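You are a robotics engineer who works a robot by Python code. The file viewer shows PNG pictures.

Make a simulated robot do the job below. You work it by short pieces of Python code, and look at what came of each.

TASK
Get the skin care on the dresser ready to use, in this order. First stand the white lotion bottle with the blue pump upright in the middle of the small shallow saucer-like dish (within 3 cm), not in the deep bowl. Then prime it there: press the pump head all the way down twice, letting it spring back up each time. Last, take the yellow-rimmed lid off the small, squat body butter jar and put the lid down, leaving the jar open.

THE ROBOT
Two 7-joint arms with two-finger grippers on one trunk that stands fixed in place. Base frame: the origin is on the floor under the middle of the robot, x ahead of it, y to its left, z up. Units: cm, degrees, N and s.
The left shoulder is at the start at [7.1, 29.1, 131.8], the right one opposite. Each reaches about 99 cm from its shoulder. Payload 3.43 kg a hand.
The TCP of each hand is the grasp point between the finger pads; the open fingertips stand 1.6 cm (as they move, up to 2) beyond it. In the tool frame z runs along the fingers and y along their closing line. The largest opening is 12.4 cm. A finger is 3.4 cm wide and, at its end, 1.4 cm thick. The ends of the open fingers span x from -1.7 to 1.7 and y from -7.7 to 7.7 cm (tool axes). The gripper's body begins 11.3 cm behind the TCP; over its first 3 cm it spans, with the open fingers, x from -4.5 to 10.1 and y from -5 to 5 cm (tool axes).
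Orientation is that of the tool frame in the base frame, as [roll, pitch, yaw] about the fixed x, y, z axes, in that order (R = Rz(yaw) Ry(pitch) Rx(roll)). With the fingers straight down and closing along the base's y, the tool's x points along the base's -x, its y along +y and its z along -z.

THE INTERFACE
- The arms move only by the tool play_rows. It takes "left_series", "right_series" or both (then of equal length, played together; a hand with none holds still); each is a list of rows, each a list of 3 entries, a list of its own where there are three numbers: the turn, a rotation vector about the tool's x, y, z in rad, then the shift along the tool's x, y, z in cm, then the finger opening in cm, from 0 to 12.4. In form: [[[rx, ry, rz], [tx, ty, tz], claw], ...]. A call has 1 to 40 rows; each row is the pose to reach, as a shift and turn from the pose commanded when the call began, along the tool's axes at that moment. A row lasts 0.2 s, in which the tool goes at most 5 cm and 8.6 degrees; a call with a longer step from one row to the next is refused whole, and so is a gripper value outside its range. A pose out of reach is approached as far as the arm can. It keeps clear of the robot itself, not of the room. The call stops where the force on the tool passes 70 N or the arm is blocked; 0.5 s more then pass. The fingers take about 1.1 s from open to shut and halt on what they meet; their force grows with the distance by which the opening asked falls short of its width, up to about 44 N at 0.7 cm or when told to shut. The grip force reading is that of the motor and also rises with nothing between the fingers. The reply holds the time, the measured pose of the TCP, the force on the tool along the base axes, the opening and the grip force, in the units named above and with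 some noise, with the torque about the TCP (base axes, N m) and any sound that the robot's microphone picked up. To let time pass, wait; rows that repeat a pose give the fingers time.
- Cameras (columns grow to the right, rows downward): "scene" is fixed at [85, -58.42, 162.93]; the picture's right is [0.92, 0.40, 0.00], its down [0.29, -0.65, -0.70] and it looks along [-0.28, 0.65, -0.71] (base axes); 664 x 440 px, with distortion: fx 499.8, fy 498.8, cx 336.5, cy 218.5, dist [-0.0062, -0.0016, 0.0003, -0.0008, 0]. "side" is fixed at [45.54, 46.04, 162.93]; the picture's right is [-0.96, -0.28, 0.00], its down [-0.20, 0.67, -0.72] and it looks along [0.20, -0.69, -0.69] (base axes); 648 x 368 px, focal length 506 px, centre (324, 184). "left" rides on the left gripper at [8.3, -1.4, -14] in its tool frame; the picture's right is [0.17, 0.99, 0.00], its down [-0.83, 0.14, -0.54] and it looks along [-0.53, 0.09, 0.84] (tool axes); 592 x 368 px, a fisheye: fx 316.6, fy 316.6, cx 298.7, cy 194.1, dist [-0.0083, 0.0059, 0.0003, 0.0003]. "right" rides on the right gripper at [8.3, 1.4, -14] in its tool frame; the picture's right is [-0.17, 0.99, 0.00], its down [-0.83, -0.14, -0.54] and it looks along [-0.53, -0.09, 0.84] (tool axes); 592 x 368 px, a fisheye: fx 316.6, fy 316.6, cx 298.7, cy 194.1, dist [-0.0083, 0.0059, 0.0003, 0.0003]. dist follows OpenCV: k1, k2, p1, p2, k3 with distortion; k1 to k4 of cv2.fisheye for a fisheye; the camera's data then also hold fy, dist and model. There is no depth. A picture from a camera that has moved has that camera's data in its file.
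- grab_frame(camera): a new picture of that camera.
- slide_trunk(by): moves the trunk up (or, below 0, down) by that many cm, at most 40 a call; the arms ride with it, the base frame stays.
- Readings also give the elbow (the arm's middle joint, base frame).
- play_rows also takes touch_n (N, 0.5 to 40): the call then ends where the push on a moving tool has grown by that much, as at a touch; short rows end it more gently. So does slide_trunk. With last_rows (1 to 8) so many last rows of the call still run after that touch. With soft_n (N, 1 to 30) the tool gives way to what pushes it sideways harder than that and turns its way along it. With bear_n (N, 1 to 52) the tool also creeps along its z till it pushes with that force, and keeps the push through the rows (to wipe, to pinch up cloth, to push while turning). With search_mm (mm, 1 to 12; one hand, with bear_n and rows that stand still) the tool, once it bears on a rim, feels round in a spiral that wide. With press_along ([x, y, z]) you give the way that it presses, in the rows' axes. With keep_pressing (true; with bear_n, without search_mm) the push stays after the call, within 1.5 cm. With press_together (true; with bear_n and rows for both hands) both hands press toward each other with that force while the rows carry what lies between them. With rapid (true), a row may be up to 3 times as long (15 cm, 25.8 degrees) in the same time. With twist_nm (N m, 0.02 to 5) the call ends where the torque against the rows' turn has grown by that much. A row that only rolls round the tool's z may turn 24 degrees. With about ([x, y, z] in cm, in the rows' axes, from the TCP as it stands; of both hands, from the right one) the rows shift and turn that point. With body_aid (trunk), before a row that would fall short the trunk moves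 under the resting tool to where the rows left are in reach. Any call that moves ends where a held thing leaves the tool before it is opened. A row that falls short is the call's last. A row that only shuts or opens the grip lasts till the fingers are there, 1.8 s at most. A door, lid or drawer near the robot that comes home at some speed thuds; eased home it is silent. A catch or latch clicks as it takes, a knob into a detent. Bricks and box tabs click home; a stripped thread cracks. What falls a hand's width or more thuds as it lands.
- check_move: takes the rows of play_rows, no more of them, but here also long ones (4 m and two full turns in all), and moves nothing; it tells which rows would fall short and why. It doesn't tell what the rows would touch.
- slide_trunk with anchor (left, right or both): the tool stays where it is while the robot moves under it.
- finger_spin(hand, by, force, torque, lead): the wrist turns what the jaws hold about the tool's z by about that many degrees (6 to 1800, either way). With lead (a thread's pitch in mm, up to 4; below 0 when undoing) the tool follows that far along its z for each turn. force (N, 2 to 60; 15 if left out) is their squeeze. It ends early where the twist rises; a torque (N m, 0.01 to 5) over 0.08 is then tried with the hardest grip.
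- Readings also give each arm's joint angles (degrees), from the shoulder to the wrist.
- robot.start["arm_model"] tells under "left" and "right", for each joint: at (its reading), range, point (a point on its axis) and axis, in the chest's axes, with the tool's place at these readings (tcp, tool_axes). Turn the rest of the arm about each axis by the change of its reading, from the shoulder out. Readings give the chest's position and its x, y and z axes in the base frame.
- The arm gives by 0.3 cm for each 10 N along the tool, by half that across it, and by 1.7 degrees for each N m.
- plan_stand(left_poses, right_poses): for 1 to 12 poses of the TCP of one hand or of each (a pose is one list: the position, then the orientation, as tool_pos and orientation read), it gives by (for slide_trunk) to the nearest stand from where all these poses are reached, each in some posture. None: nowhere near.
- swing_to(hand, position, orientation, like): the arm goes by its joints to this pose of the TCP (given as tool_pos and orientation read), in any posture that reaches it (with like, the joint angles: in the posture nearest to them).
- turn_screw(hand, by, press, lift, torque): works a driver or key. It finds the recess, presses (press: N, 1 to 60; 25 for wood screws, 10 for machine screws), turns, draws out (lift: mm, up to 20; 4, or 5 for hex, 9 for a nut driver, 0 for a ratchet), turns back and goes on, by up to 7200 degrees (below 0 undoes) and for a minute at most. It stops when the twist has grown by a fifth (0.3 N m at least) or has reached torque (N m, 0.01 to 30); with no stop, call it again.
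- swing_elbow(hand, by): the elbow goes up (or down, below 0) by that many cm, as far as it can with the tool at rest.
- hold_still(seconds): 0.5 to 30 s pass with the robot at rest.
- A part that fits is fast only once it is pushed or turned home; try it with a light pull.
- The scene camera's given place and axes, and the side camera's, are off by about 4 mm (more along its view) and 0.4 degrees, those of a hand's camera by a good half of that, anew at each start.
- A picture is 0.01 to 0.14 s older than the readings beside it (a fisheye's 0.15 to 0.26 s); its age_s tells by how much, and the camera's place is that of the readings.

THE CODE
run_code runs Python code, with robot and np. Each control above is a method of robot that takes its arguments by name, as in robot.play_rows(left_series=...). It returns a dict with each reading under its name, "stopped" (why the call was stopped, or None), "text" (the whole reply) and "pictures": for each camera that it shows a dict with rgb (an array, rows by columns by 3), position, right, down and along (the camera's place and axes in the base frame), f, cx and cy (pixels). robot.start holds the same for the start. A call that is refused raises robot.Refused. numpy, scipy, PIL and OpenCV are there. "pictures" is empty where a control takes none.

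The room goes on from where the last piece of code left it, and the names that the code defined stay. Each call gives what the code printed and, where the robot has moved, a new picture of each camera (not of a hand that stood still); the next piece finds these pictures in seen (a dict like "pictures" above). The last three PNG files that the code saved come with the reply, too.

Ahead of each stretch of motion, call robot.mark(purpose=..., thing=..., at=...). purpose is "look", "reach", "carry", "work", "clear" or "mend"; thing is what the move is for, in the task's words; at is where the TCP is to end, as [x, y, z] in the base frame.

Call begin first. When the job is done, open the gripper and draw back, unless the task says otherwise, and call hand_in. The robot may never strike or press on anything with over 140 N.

Request:
begin()

```text
The code runs in /workdir/runs/start0.
time: 0.0
left_tool_pos: [49.28, 13.89, 123.27]
left_orientation: [180.0, 0.0, 180.0]
left_contact_force: [0.1, -0.4, -0.5]
left_torque: [0.0, 0.0, 0.03]
left_opening: 12.41
left_gripper_force: 0.1
left_joint angles: [154.8, 20.4, -102.0, 103.9, -83.7, 36.0, 171.6]
left_elbow: [36.26, 39.76, 154.7]
right_tool_pos: [53.03, -26.16, 128.91]
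right_orientation: [-179.9, -0.1, 179.9]
right_contact_force: [0.1, 0.5, 0.5]
right_torque: [0.03, 0.01, -0.01]
right_opening: 12.38
right_gripper_force: 0.1
right_joint angles: [168.2, 27.0, -121.4, 95.8, -83.6, 44.7, 148.1]
right_elbow: [29.98, -44.01, 159.25]
trunk travel left (down, up): [-47.3, 11.8]
chest position: [5.36, 0.07, 132.65]
chest axes: [[0.9019, 0.0, -0.432], [0.0, 1.0, 0.0], [0.432, 0.0, 0.9019]]
at 0 s; pictures: scene, right, left, side
```

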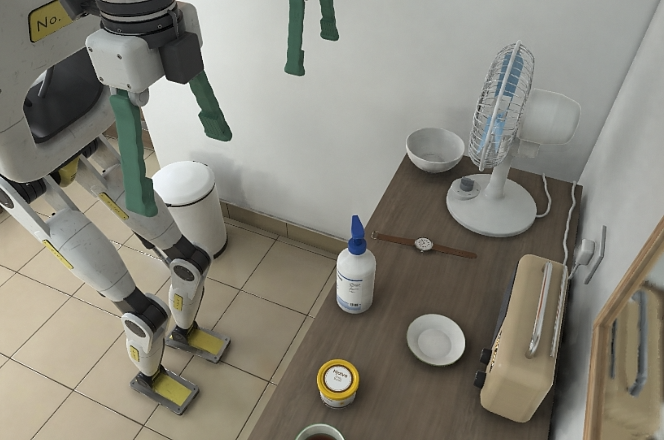

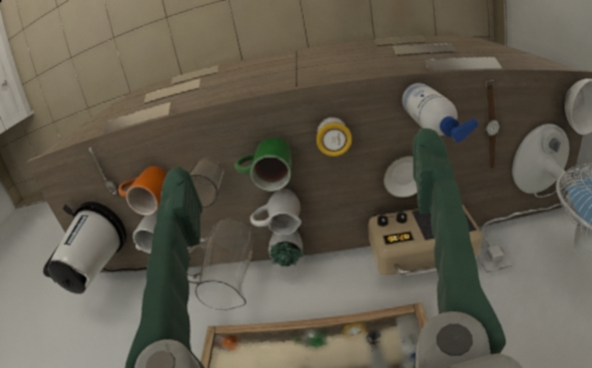

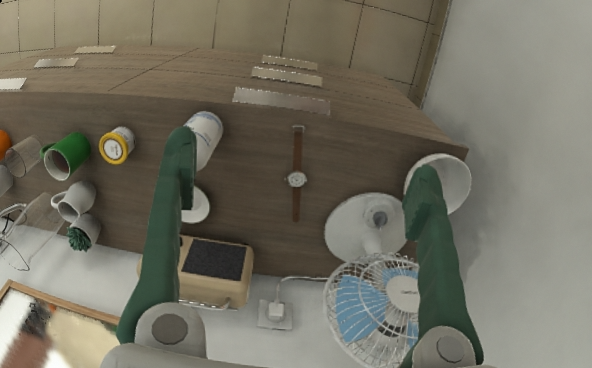

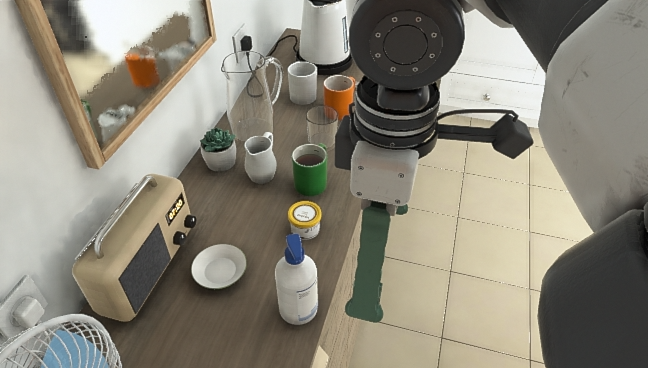

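```python
import cv2, json
from PIL import Image
S=robot.start
print(S.keys())
for k,p in S['pictures'].items():
    print(k,{a:(b if a!='rgb' else b.shape) for a,b in p.items()})
print(S['arm_model'])
def crop(p,box,s,name):
    im=Image.fromarray(np.asarray(p['rgb']).astype('uint8')).crop(box)
    im=im.resize((im.width*s,im.height*s),Image.BICUBIC); im.save(name)
P=S['pictures']
crop(P['scene'],(290,200,490,440),5,'a.png')
crop(P['side'],(180,180,350,340),6,'b.png')
crop(P['right'],(300,60,510,220),5,'c.png')
```

```text
dict_keys(['stopped', 'text', 'time', 'left_tool_pos', 'left_orientation', 'left_contact_force', 'left_torque', 'left_opening', 'left_gripper_force', 'left_joint angles', 'left_elbow', 'right_tool_pos', 'right_orientation', 'right_contact_force', 'right_torque', 'right_opening', 'right_gripper_force', 'right_joint angles', 'right_elbow', 'trunk travel left (down, up)', 'chest position', 'chest axes', 'pictures', 'arm_model'])
scene {'position': array([ 85.  , -58.42, 162.93]), 'right': array([0.9158, 0.4017, 0.    ]), 'down': array([ 0.2852, -0.6501, -0.7043]), 'along': array([-0.2829,  0.645 , -0.7099]), 'f': 499.8, 'cx': 336.5, 'cy': 218.5, 'fy': 498.8, 'dist': array([-0.0062, -0.0016,  0.0003, -0.0008,  0.    ]), 'model': 'radial', 'age_s': 0.027, 'rgb': (440, 664, 3)}
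right {'position': array([ 44.69, -24.85, 142.76]), 'right': array([1.668e-01, 9.860e-01, 3.000e-04]), 'down': array([ 0.8297, -0.1406,  0.5403]), 'along': array([ 0.5328, -0.0899, -0.8415]), 'f': 316.6, 'cx': 298.7, 'cy': 194.1, 'fy': 316.6, 'dist': array([-0.0083,  0.0059,  0.0003,  0.0003]), 'model': 'fisheye', 'age_s': 0.221, 'rgb': (368, 592, 3)}
left {'position': array([ 41.24,  12.47, 137.03]), 'right': array([-0.1663,  0.9861,  0.0015]), 'down': array([0.8309, 0.1394, 0.5386]), 'along': array([ 0.531 ,  0.0907, -0.8426]), 'f': 316.6, 'cx': 298.7, 'cy': 194.1, 'fy': 316.6, 'dist': array([-0.0083,  0.0059,  0.0003,  0.0003]), 'model': 'fisheye', 'age_s': 0.209, 'rgb': (368, 592, 3)}
side {'position': array([ 45.54,  46.04, 162.93]), 'right': array([-0.9596, -0.2812,  0.    ]), 'down': array([-0.195 ,  0.6655, -0.7205]), 'along': array([ 0.2026, -0.6914, -0.6935]), 'f': 505.5, 'cx': 324.0, 'cy': 184.0, 'age_s': 0.028, 'rgb': (368, 648, 3)}
{'left': {'at': [154.76, 20.44, -102.01, 103.93, -83.65, 35.99, 171.59], 'range': [[-66.0, 170.0], [-23.0, 147.0], [-147.0, 147.0], [2.0, 144.0], [-84.0, 84.0], [-115.0, 115.0], [-172.0, 172.0]], 'point': [[2.0, 21.6, 0.0], [2.0, 29.1, 0.0], [6.61, 33.13, 9.78], [18.45, 39.59, 33.32], [26.22, 13.2, 36.4], [33.23, 13.9, 32.56], [35.61, 13.9, 27.6]], 'axis': [[0.0, -1.0, 0.0], [-0.9045, 0.0, 0.4265], [-0.3996, -0.3492, -0.8475], [0.8537, 0.195, -0.4829], [-0.4682, -0.1183, -0.8756], [-0.1321, 0.9892, -0.0631], [-0.4318, -0.0001, 0.902]], 'slides': [False, False, False, False, False, False, False], 'tcp': [43.81, 13.9, 10.46], 'tool_axes': [[-0.902, -0.0002, -0.4318], [-0.0002, 1.0, 0.0], [0.4318, 0.0001, -0.902]]}, 'right': {'at': [168.24, 27.03, -121.36, 95.77, -83.65, 44.73, 148.09], 'range': [[-66.0, 170.0], [-23.0, 147.0], [-147.0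, 147.0], [2.0, 144.0], [-84.0, 84.0], [-115.0, 115.0], [-172.0, 172.0]], 'point': [[2.0, -21.61, 0.0], [2.0, -29.1, 0.0], [4.1, -34.34, 10.07], [10.88, -44.14, 34.44], [27.24, -23.29, 42.39], [34.03, -26.27, 39.32], [36.41, -26.27, 34.36]], 'axis': [[0.0, -1.0, 0.0], [0.979, 0.0, -0.2038], [0.1815, -0.4545, 0.8721], [-0.7878, 0.4636, 0.4056], [0.2398, -0.3757, 0.8952], [0.4767, 0.8488, 0.2285], [0.4321, 0.0001, -0.9018]], 'slides': [False, False, False, False, False, False, False], 'tcp': [44.62, -26.27, 17.22], 'tool_axes': [[-0.9018, 0.0, -0.4321], [0.0, 1.0, 0.0001], [0.4321, 0.0001, -0.9018]]}}
at 0 s; pictures: a.png, b.png, c.png
```

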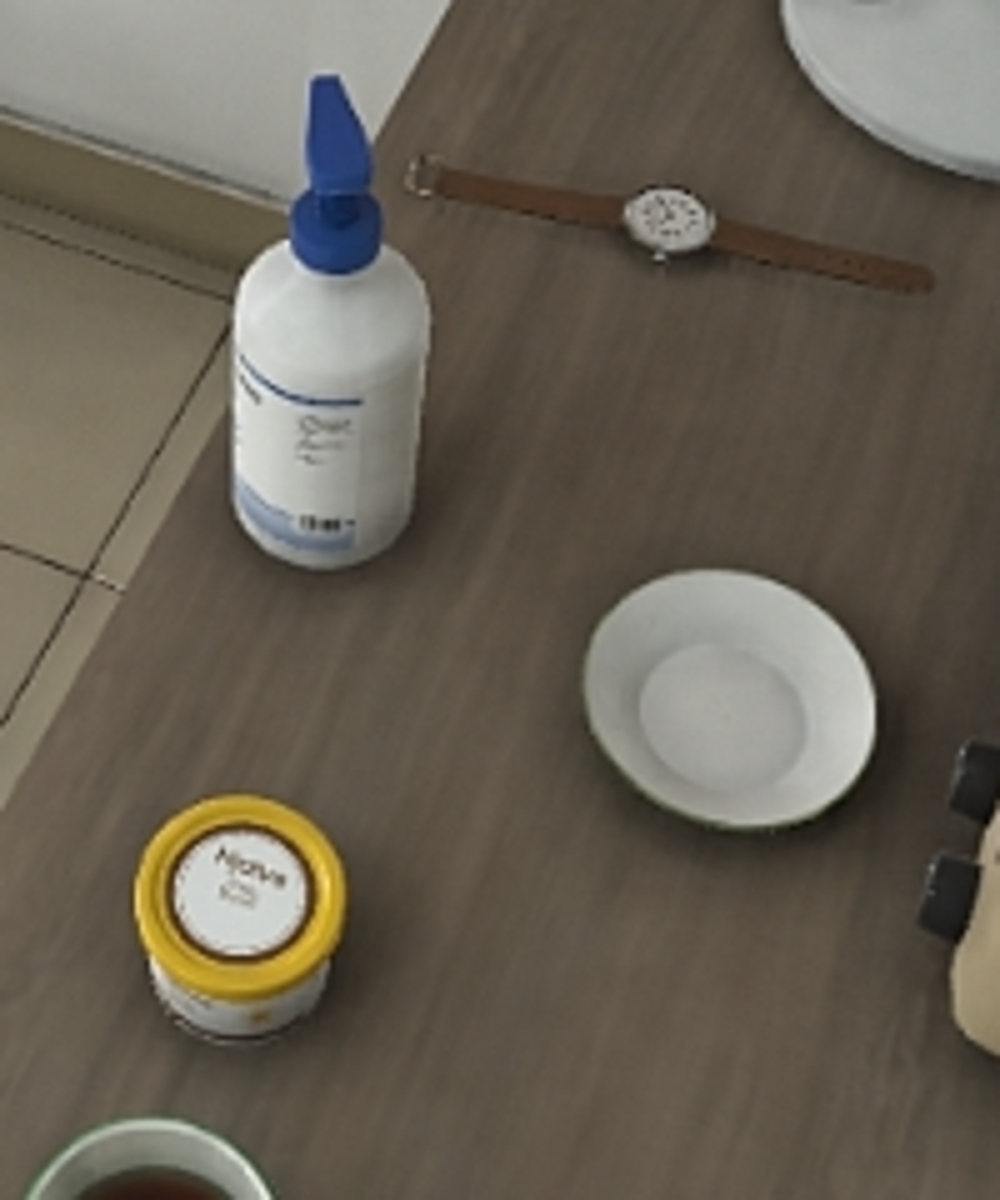

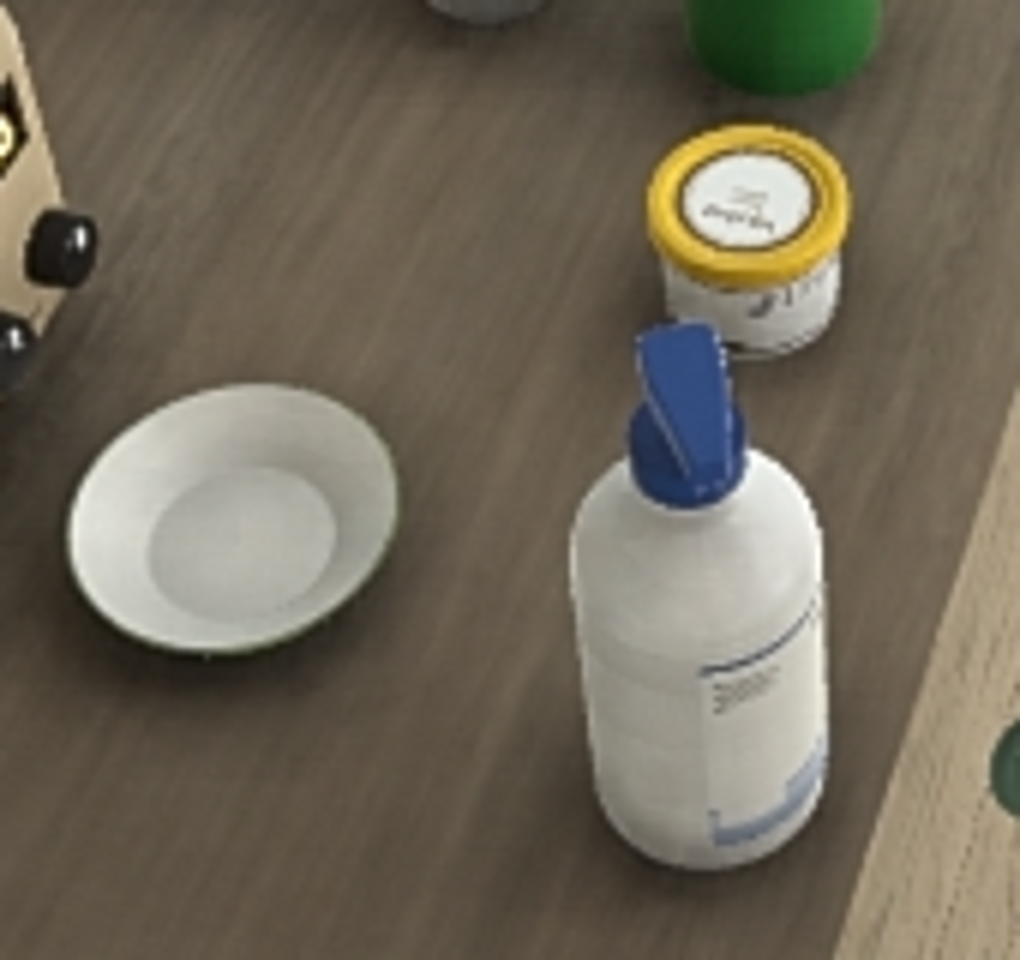

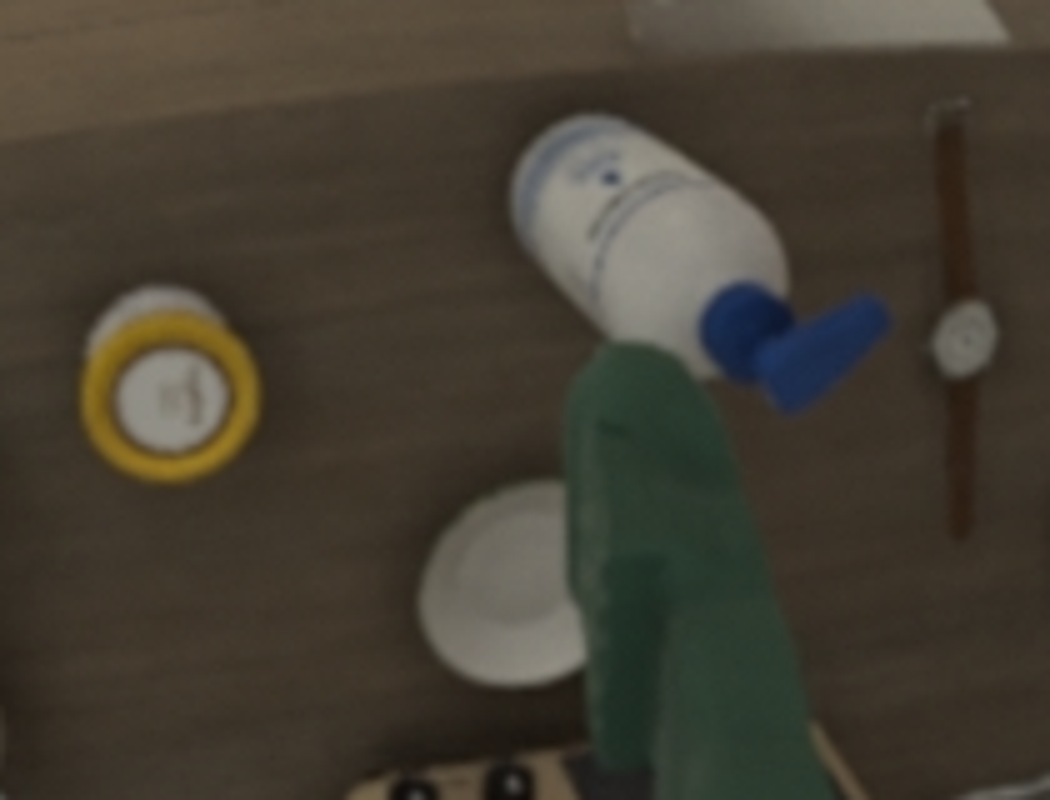

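```python
from scipy.spatial.transform import Rotation as Rot, Slerp
from scipy.optimize import least_squares
def KD(p):
    K=np.array([[p['f'],0,p['cx']],[0,p.get('fy',p['f']),p['cy']],[0,0,1.]])
    return K,np.array(p.get('dist',np.zeros(5)),float)
def CR(p): return np.array([p['right'],p['down'],p['along']],float)
def ray(p,uv):
    K,D=KD(p); x=np.array([[uv]],float)
    n=cv2.fisheye.undistortPoints(x,K,D) if p.get('model')=='fisheye' else cv2.undistortPoints(x,K,D)
    d=CR(p).T@np.r_[n.ravel(),1]; return np.array(p['position'],float),d/np.linalg.norm(d)
def proj(p,X):
    X=np.atleast_2d(np.array(X,float)); K,D=KD(p)
    c=((X-np.array(p['position']))@CR(p).T).reshape(-1,1,3)
    if p.get('model')=='fisheye': u,_=cv2.fisheye.projectPoints(c,np.zeros(3),np.zeros(3),K,D)
    else: u,_=cv2.projectPoints(c,np.zeros(3),np.zeros(3),K,D)
    return u.reshape(-1,2)
def tri(obs):
    A=np.zeros((3,3));b=np.zeros(3);rs=[ray(p,uv) for p,uv in obs]
    for o,d in rs:
        M=np.eye(3)-np.outer(d,d);A+=M;b+=M@o
    X=np.linalg.solve(A,b)
    return X.round(2),[round(float(np.linalg.norm(np.cross(X-o,d))),2) for o,d in rs]
def onz(p,uv,z):
    o,d=ray(p,uv); return (o+d*(z-o[2])/d[2]).round(2)
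sc,sd,rc,lc=P['scene'],P['side'],P['right'],P['left']
A=lambda x,y:(290+x/5-.5,200+y/5-.5)
B=lambda x,y:(180+x/6-.5,180+y/6-.5)
C=lambda x,y:(300+x/5-.5,60+y/5-.5)
print('lid',tri([(sc,A(241,891)),(sd,B(748,199)),(rc,C(172,399)),(lc,(113.5,148.5))]))
print('lid',tri([(sc,A(241,891)),(sd,B(748,199))]))
print('saucer floor',tri([(sc,A(722,718)),(sd,B(243,545))]))
print('saucer rim',tri([(sc,A(730,699)),(sd,B(234,519))]))
print('watch',tri([(sc,A(668,218)),(rc,C(965,338)),(lc,(296.5,179))]))
print('nozzle tip',tri([(sc,A(326,77)),(sd,B(710,485)),(rc,C(880,305))]))
print('head back',tri([(sc,A(340,183)),(sd,B(678,328)),(rc,C(778,392))]))
crop(lc,(60,90,240,240),6,'a.png')
crop(sc,(300,345,380,420),12,'b.png')
crop(sd,(270,190,340,255),14,'c.png')
```

```text
lid (array([ 69.62, -21.69,  84.85]), [0.47, 0.48, 0.35, 0.85])
lid (array([ 69.51, -21.94,  85.35]), [0.26, 0.26])
saucer floor (array([82.18, -6.31, 80.8 ]), [0.25, 0.25])
saucer rim (array([82.28, -6.3 , 82.19]), [0.25, 0.25])
watch (array([73.11, 17.17, 80.49]), [0.3, 0.35, 0.36])
nozzle tip (array([62.85,  0.62, 99.98]), [0.34, 0.25, 0.3])
head back (array([ 65.23,  -3.72, 100.36]), [0.32, 0.19, 0.17])
at 0 s; pictures: a.png, b.png, c.png
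```

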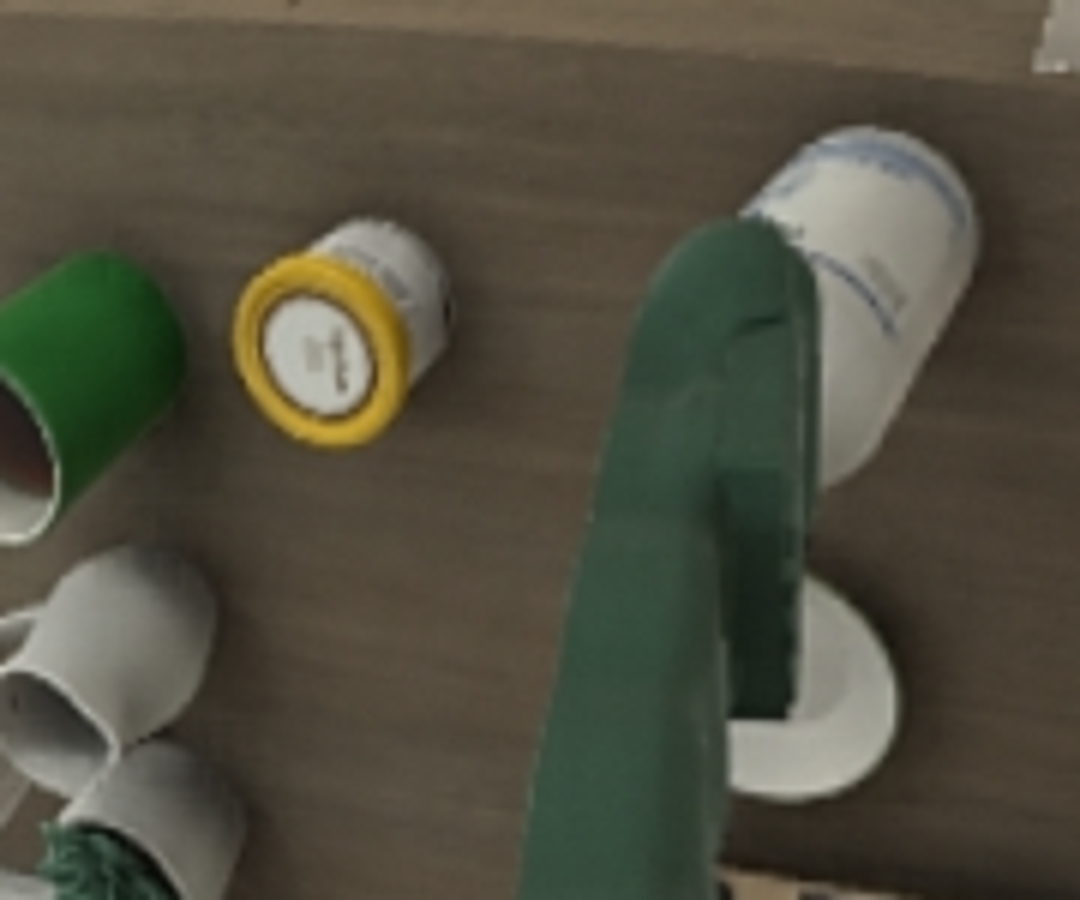

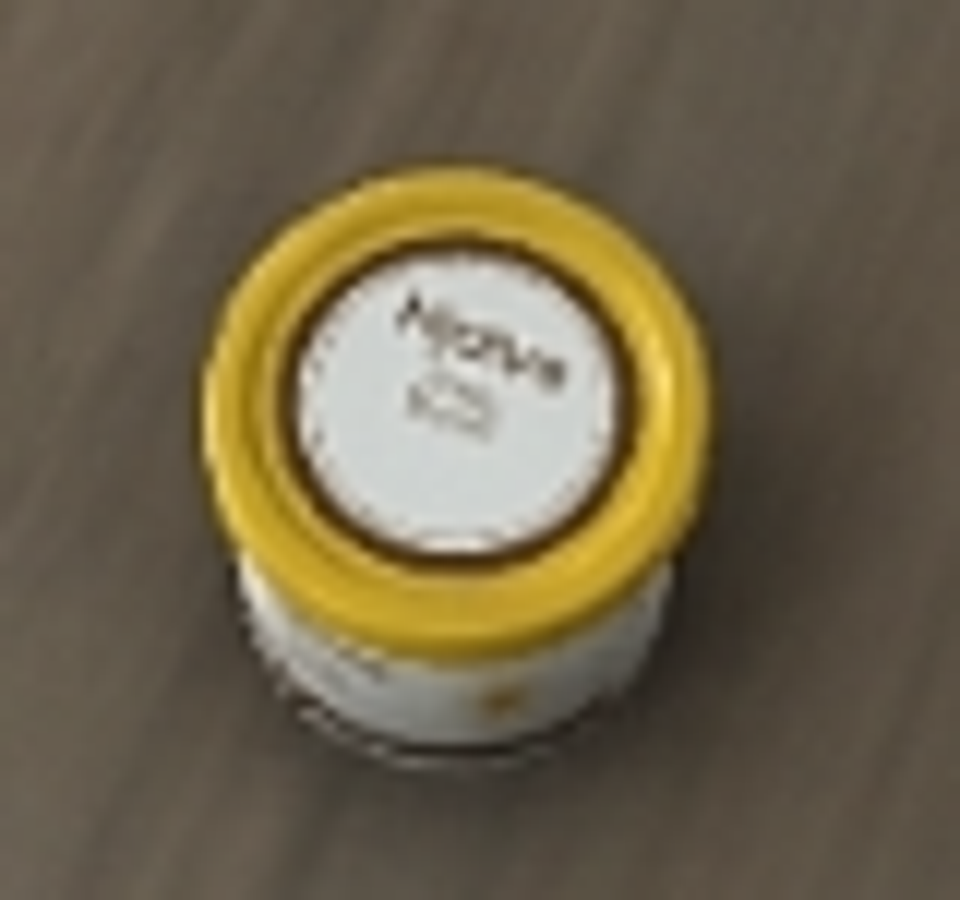

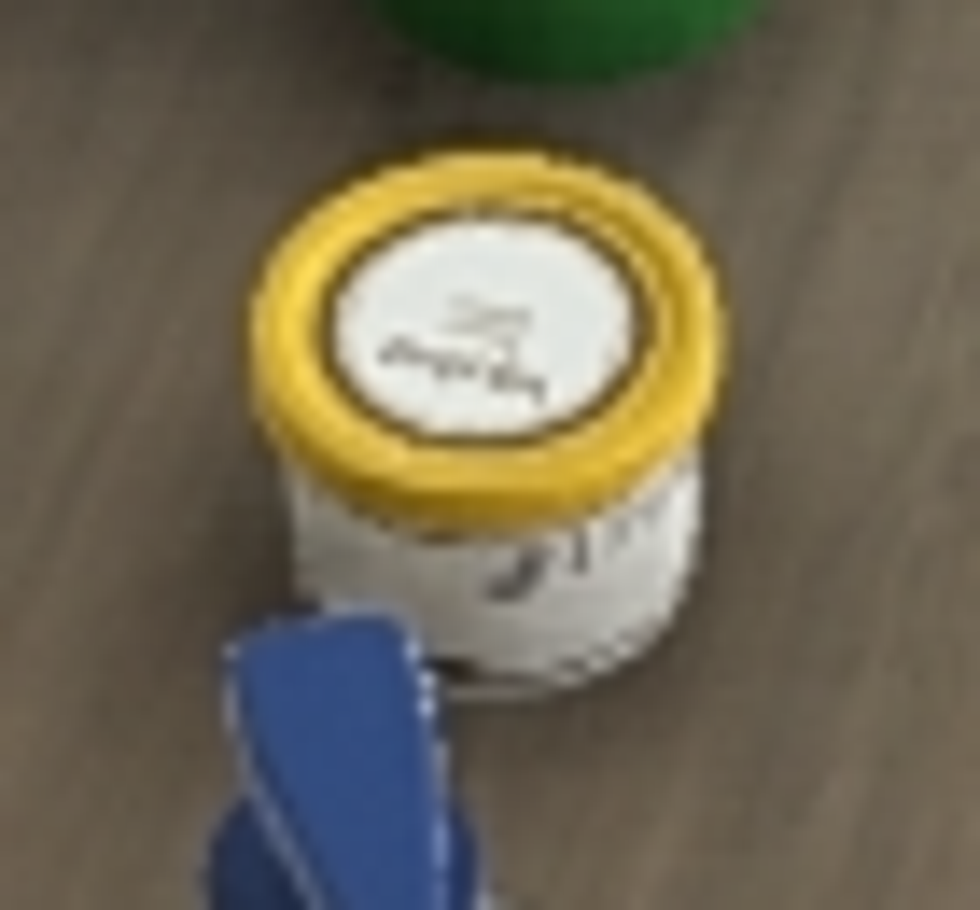

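```python
def grab(cam,n=1):
    ps=[robot.grab_frame(camera=cam)['pictures'][cam] for _ in range(n)]
    p=dict(ps[-1]); p['rgb']=np.mean([q['rgb'] for q in ps],0).round().astype('uint8'); return p
P0={k:grab(k,4) for k in ['scene','side','left','right']}
sc,sd,rc,lc=P0['scene'],P0['side'],P0['right'],P0['left']
for k in P0: print(k,P0[k]['position'],P0[k]['along'])
crop(sc,(250,100,620,440),4,'a.png')
crop(sd,(60,40,420,368),4,'b.png')
crop(rc,(180,40,592,300),4,'c.png')
```

```text
scene [ 85.   -58.42 162.93] [-0.2829  0.645  -0.7099]
side [ 45.54  46.04 162.93] [ 0.2026 -0.6914 -0.6935]
left [ 41.24  12.47 137.03] [ 0.531   0.0907 -0.8426]
right [ 44.69 -24.85 142.76] [ 0.5328 -0.0899 -0.8415]
at 0 s; pictures: a.png, b.png, c.png
```

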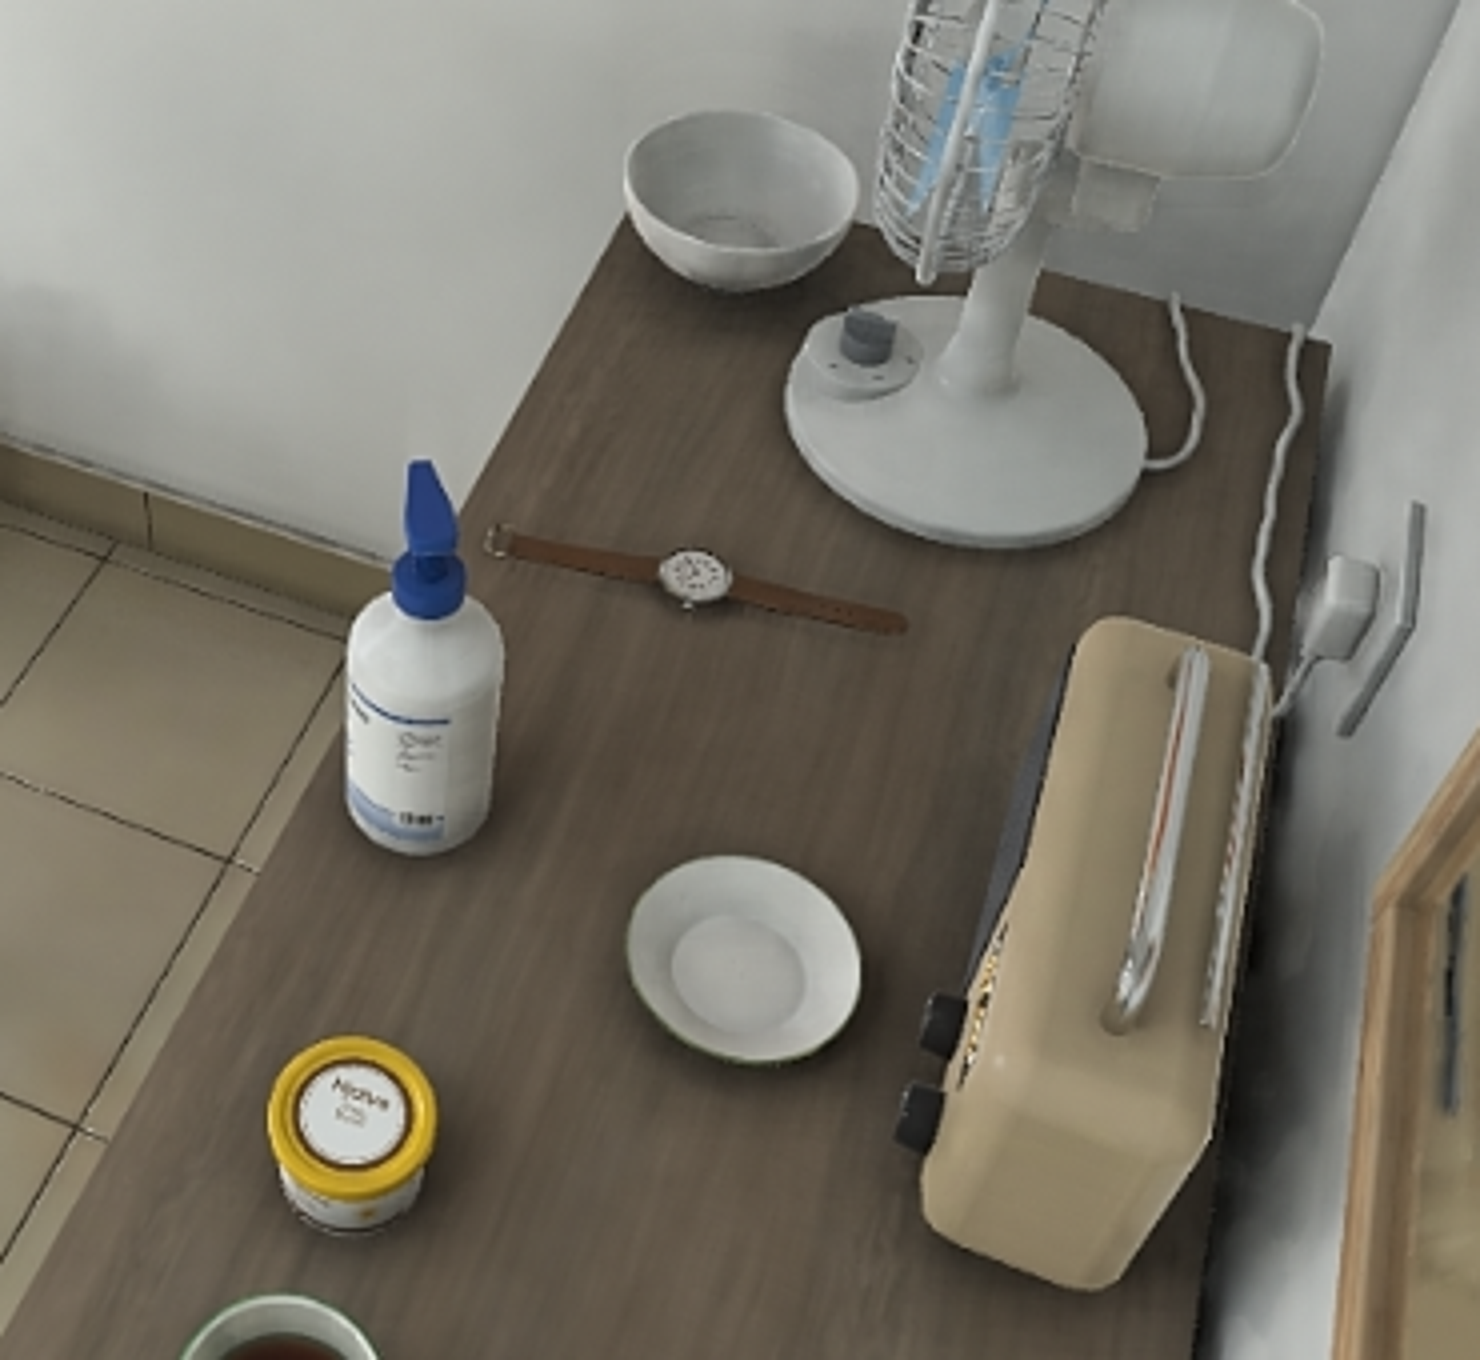

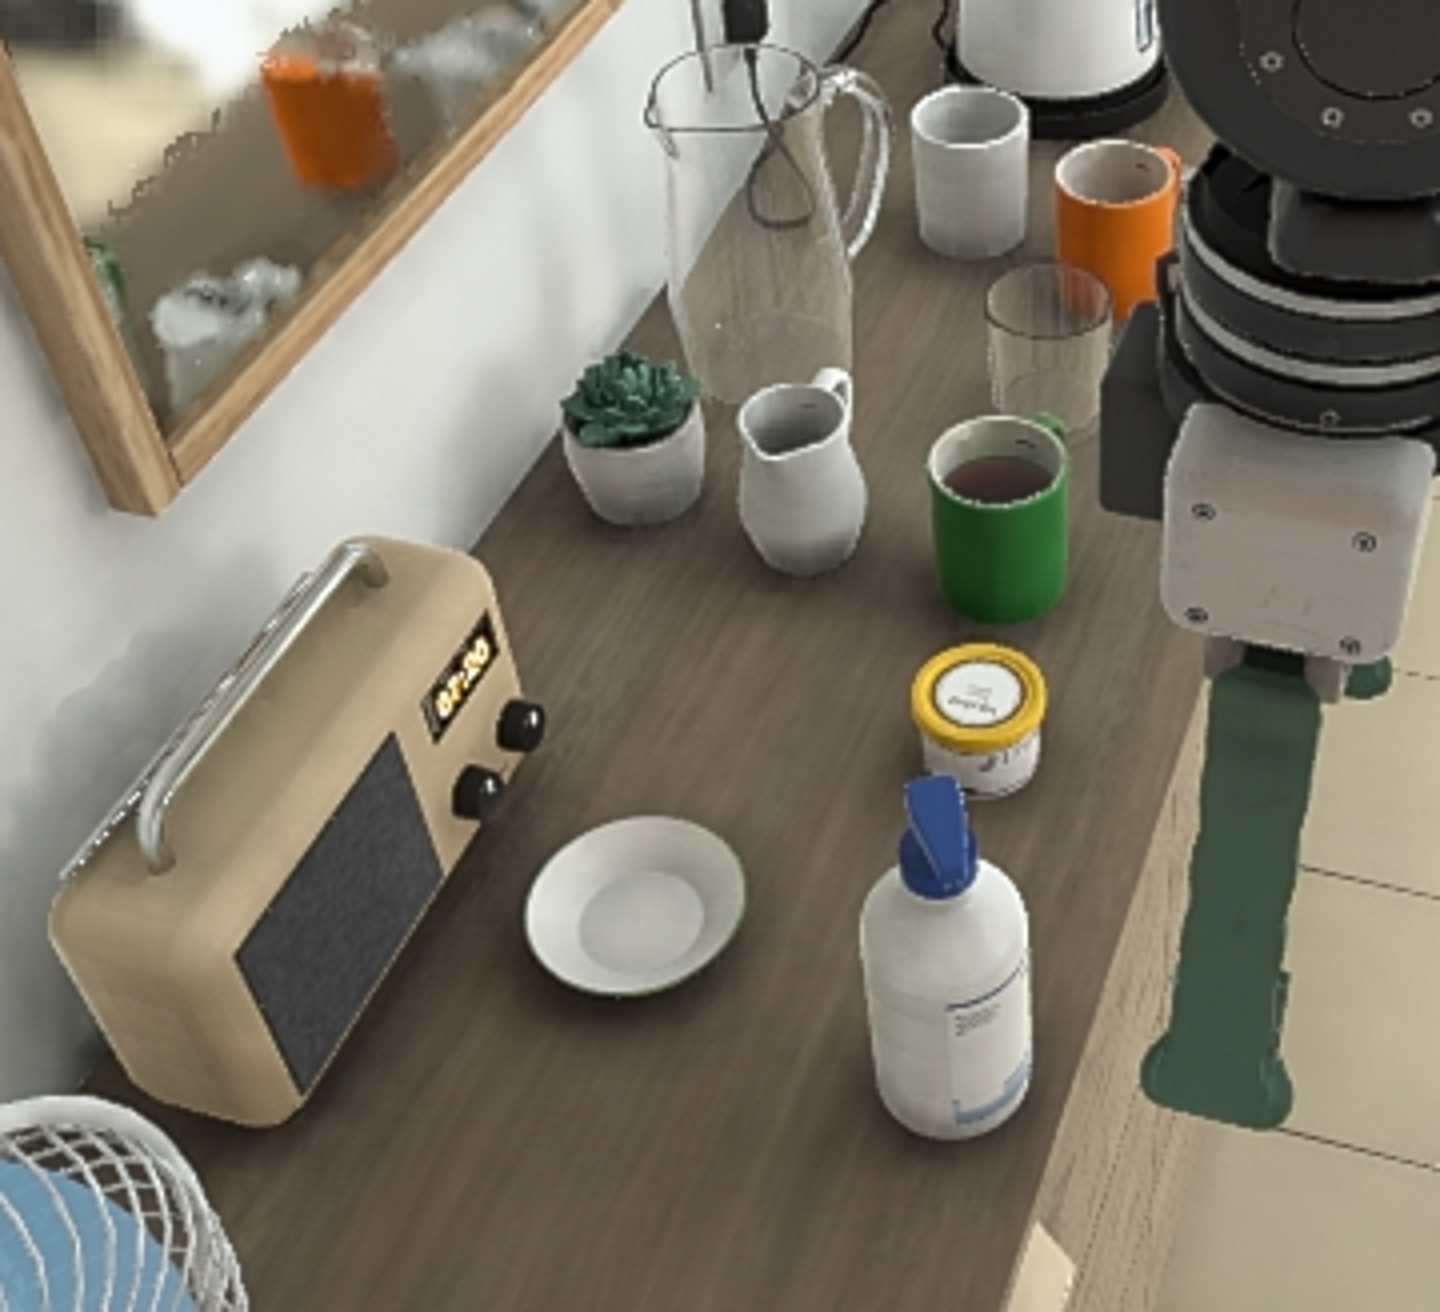

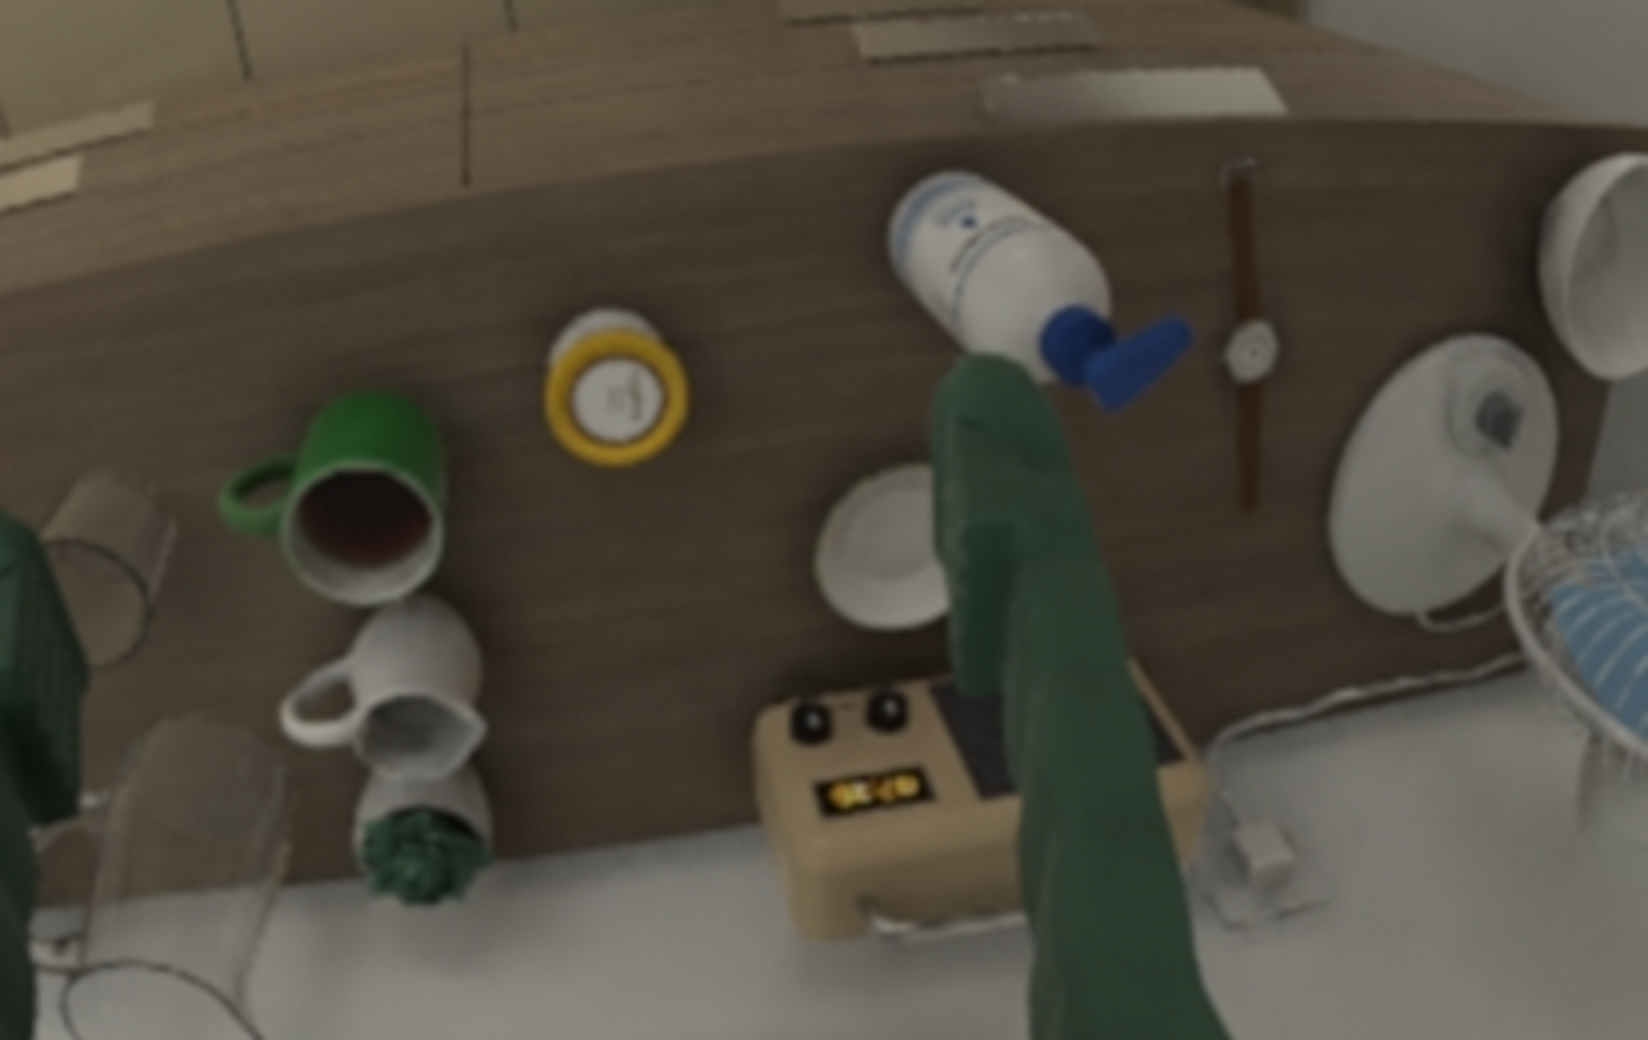

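```python
crop(lc,(0,60,480,340),3,'d.png')
```

```text
at 0 s; pictures: d.png
```

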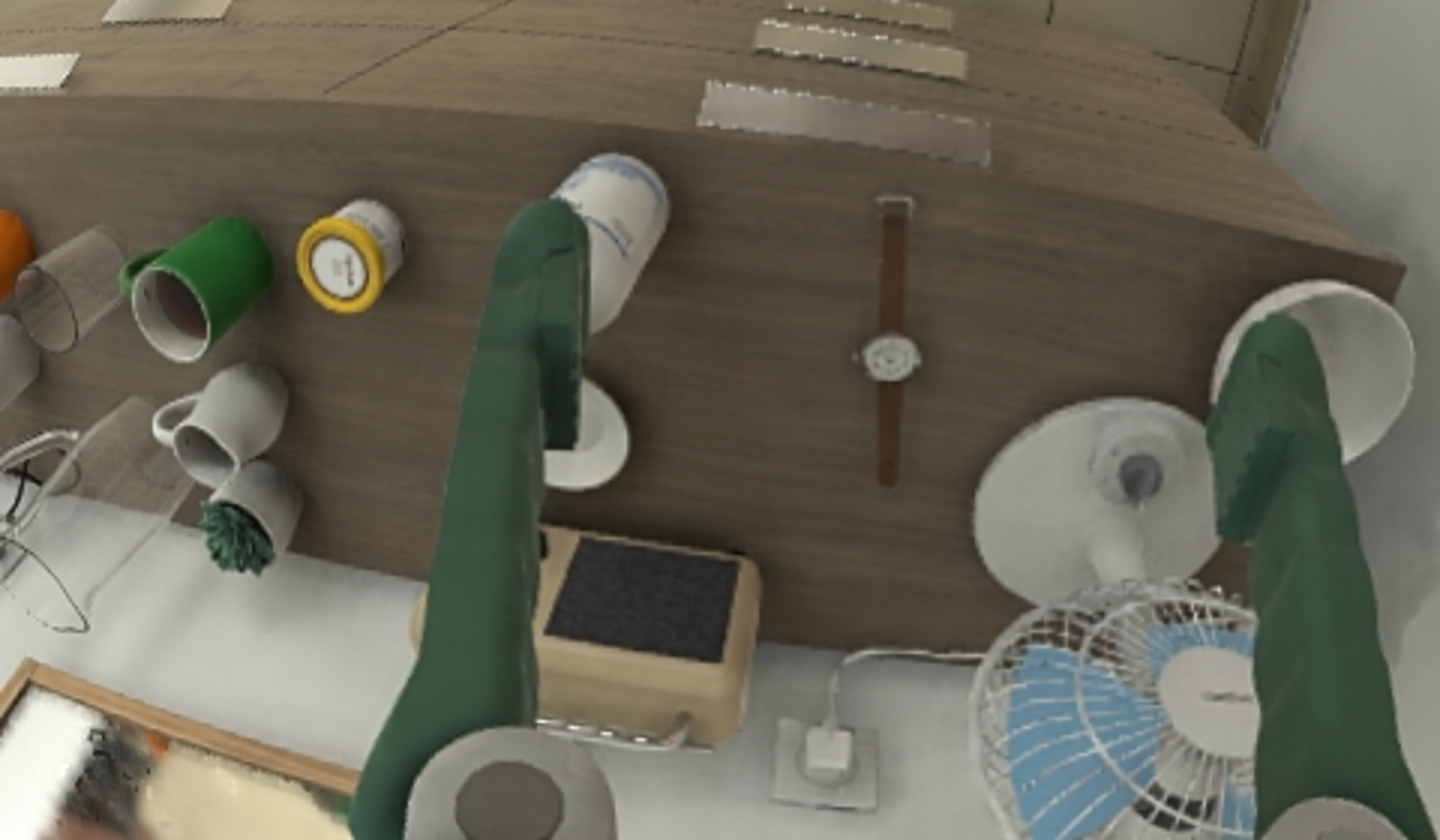

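```python
a4=lambda x,y:(250+x/4-.5,100+y/4-.5)
b4=lambda x,y:(60+x/4-.5,40+y/4-.5)
c4=lambda x,y:(180+x/4-.5,40+y/4-.5)
d3=lambda x,y:(0+x/3-.5,60+y/3-.5)
OBS={
'lid':[('scene',sc,(300+457/12-.5,345+403/12-.5)),('side',sd,(270+487/14-.5,190+327/14-.5)),('right',rc,C(172,399)),('left',lc,(60+318/6-.5,90+355/6-.5))],
'sfloor':[('scene',sc,A(722,718)),('side',sd,B(243,545))],
'srim':[('scene',sc,A(730,699)),('side',sd,B(234,519))],
'watch':[('scene',sc,a4(695,573)),('right',rc,c4(1253,351)),('left',lc,d3(891,358))],
'strap':[('scene',sc,a4(908,625)),('right',rc,c4(1248,514)),('left',lc,d3(888,487))],
'buckle':[('scene',sc,a4(489,539)),('right',rc,c4(1239,163)),('left',lc,d3(896,198))],
'noz':[('scene',sc,A(326,77)),('side',sd,B(710,485)),('right',rc,C(882,305))],
'hb':[('scene',sc,A(340,183)),('side',sd,B(678,328)),('right',rc,C(778,392))],
'mug':[('side',sd,b4(997,460)),('right',rc,c4(363,533)),('left',lc,d3(171,313))],
'grTL':[('side',sd,b4(394,732)),('right',rc,c4(982,799)),('left',lc,d3(544,634))],
'grBL':[('side',sd,b4(443,877)),('right',rc,c4(930,686)),('left',lc,d3(581,538))],
'grTR':[('side',sd,b4(236,958)),('right',rc,c4(1186,760)),('left',lc,d3(722,662))],
'grBR':[('side',sd,b4(303,1095)),('left',lc,d3(740,561))],
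'knob1':[('scene',sc,a4(903,1115)),('side',sd,b4(534,727)),('right',rc,c4(812,719))],
'knob2':[('scene',sc,a4(928,1022)),('side',sd,b4(490,795)),('right',rc,c4(889,707))],
'fanknob':[('scene',sc,a4(869,325)),('right',rc,c4(1502,418)),('left',lc,d3(1141,479))],
'plug':[('scene',sc,a4(1320,605)),('right',rc,c4(1262,845)),('left',lc,d3(829,742))],
}
cams=['scene','side','right','left']
def corr(p,c):
    q=dict(p); M=CR(p); q['position']=np.array(p['position'])+M.T@c[:3]
    M2=Rot.from_rotvec(np.radians(c[3:])).as_matrix().T@M
    q['right'],q['down'],q['along']=M2; return q
def BA(OBS,verbose=True):
    names=list(OBS)
    x0=np.r_[np.zeros(24),np.concatenate([tri([(p,uv) for _,p,uv in OBS[n]])[0] for n in names])]
    sig=np.array([[.4,.4,.6,.4,.4,.4]]*2+[[.2,.2,.3,.22,.22,.22]]*2)*.8
    def res(x):
        c=x[:24].reshape(4,6); r=[(c/sig).ravel()]
        for i,n in enumerate(names):
            for k,p,uv in OBS[n]:
                e=(proj(corr(p,c[cams.index(k)]),x[24+3*i:27+3*i])[0]-uv)/.5
                r.append(e/(1+(e/2)**2)**.25)
        return np.concatenate(r)
    s=least_squares(res,x0); c=s.x[:24].reshape(4,6)
    if verbose:
        print(c.round(2))
        for i,n in enumerate(names):
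            X=s.x[24+3*i:27+3*i]; print(n,X.round(2),[round(float(np.linalg.norm(proj(corr(p,c[cams.index(k)]),X)[0]-uv)),1) for k,p,uv in OBS[n]])
    return dict(zip(cams,c))
del OBS['plug']
CC=BA(OBS)
Q={k:corr(P0[k],CC[k]) for k in cams}
```

```text
[[ 0.38 -0.04  0.13 -0.42  0.16 -0.29]
 [-0.04  0.15 -0.13 -0.3  -0.05  0.23]
 [-0.   -0.06  0.14  0.13  0.01  0.18]
 [-0.08 -0.01 -0.29  0.04 -0.13 -0.08]]
lid [ 69.96 -21.87  84.17] [0.2, 0.1, 0.3, 0.1]
sfloor [82.8  -6.11 79.79] [0.0, 0.0]
srim [82.89 -6.11 81.21] [0.0, 0.0]
watch [73.61 17.33 79.78] [0.1, 0.2, 0.1]
strap [85.33 18.99 79.13] [0.1, 0.2, 0.1]
buckle [62.07 15.73 79.16] [0.5, 0.5, 0.3]
noz [63.18  0.95 99.18] [0.7, 0.1, 0.8]
hb [65.6  -3.57 99.52] [0.7, 0.1, 2.3]
mug [ 73.   -35.25  88.47] [0.5, 0.1, 0.4]
grTL [92.53 -4.66 92.8 ] [0.1, 0.1, 0.2]
grBL [92.54 -4.58 82.04] [0.2, 0.1, 0.3]
grTR [92.58  8.37 92.71] [0.1, 0.2, 0.3]
grBR [92.65  8.3  81.9 ] [0.2, 0.3]
knob1 [ 91.15 -12.82  84.81] [0.3, 0.3, 0.8]
knob2 [91.18 -8.09 84.8 ] [0.4, 0.2, 0.8]
fanknob [77.92 36.25 84.18] [1.1, 0.8, 0.2]
at 0 s; pictures: none, as the robot has not moved
```

```python
def circ(c,r,z,n=90):
    t=np.linspace(0,2*np.pi,n); return np.c_[c[0]+r*np.cos(t),c[1]+r*np.sin(t),np.full(n,z)]
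def overlay(p,curves,box,s,name=None,gain=1):
    im=Image.fromarray(np.clip(np.asarray(p['rgb'])*float(gain),0,255).astype('uint8')).crop(box)
    im=np.array(im.resize((im.width*s,im.height*s),Image.BICUBIC))
    for X in curves:
        u=(proj(p,X)+.5-np.array(box[:2]))*s
        if len(u)==1: cv2.drawMarker(im,tuple(int(v) for v in u[0].round()),(255,0,0),cv2.MARKER_CROSS,14,1)
        else: cv2.polylines(im,[(u*16).round().astype(np.int32)],False,(255,0,0),1,cv2.LINE_AA,4)
    if name: Image.fromarray(im).save(name)
    return im
def axdist(p,uv,c):
    o,d=ray(p,uv); t=np.dot(np.array(c[:2])-o[:2],d[:2])/np.dot(d[:2],d[:2]); X=o+t*d
    return np.linalg.norm(X[:2]-c[:2]),X[2]
sil=[('scene',A(233,330)),('scene',A(232,470)),('scene',A(431,330)),('scene',A(418,490)),('side',B(572,570)),('side',B(592,760)),('side',B(824,560)),('side',B(830,750)),('right',C(560,293)),('right',C(700,168))]
s=least_squares(lambda x:[axdist(Q[k],uv,x[:2])[0]-x[2] for k,uv in sil],[65,-3,3.5]); print(s.x,s.fun.round(2),[round(axdist(Q[k],uv,s.x)[1],1) for k,uv in sil])
bc=s.x[:2];br=s.x[2]
jc=np.array([69.96,-21.87]); dc=np.array([82.85,-6.11])
for k,uv in [('scene',A(135,893)),('scene',A(347,893)),('side',B(646,205)),('side',B(851,205)),('side',B(665,290)),('side',B(840,285)),('scene',A(151,965)),('scene',A(329,970))]: print(k,np.round(axdist(Q[k],uv,jc),2))
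cur=[circ(bc,br,79.5),circ(bc,br,91),circ(bc,1.7,95),circ(bc,1.7,96.6),[[*bc,99.5]],circ(jc,3.1,79.1),circ(jc,3.65,84.2),circ(jc,3.65,83.3),circ(dc,5.5,81.2),circ(dc,3.1,79.8)]
overlay(Q['scene'],cur,(290,200,490,440),5,'a.png')
overlay(Q['side'],cur,(180,180,350,340),6,'b.png')
overlay(Q['left'],cur,(60,90,240,240),6,'c.png')
print('front edge',onz(Q['scene'],a4(550,345),79),onz(Q['scene'],a4(110,1140),79),onz(Q['side'],b4(1100,980),79))
print('back edge',onz(Q['scene'],a4(1330,345),79))
print('radio handle',tri([(Q['scene'],a4(1125,985)),(Q['side'],b4(352,548))]))
print('mirror corner',tri([(Q['scene'],a4(1375,895)),(Q['side'],b4(160,515))]))
print('fan hub',tri([(Q['scene'],(478,108)),(Q['left'],d3(1225,697))]))
print('handle',tri([(Q['right'],c4(1262,68)),(Q['left'],d3(990,122))]))
```

```text
[65.1722949  -2.62009801  3.72452628] [-0.08 -0.09 -0.    0.1  -0.14 -0.05 -0.    0.05  0.09  0.12] [np.float64(90.0), np.float64(81.1), np.float64(90.6), np.float64(80.5), np.float64(90.7), np.float64(80.7), np.float64(90.2), np.float64(80.1), np.float64(83.9), np.float64(86.6)]
scene [ 3.49 84.71]
scene [ 3.59 84.99]
side [ 3.59 84.38]
side [ 3.61 83.87]
side [ 3.15 79.76]
side [ 3.18 79.57]
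scene [ 3.06 79.22]
scene [ 3.18 79.1 ]
front edge [59.6  32.78 79.  ] [ 59.66 -24.91  79.  ] [59.94 -9.73 79.  ]
back edge [104.6   52.99  79.  ]
radio handle (array([ 96.94, -11.35,  97.14]), [0.4, 0.4])
mirror corner (array([103.55,  -7.2 , 101.36]), [0.01, 0.01])
fan hub (array([ 76.76,  36.23, 104.93]), [0.54, 0.54])
handle (array([57.65, 21.6 , 72.8 ]), [0.0, 0.0])
at 0 s; pictures: a.png, b.png, c.png
```

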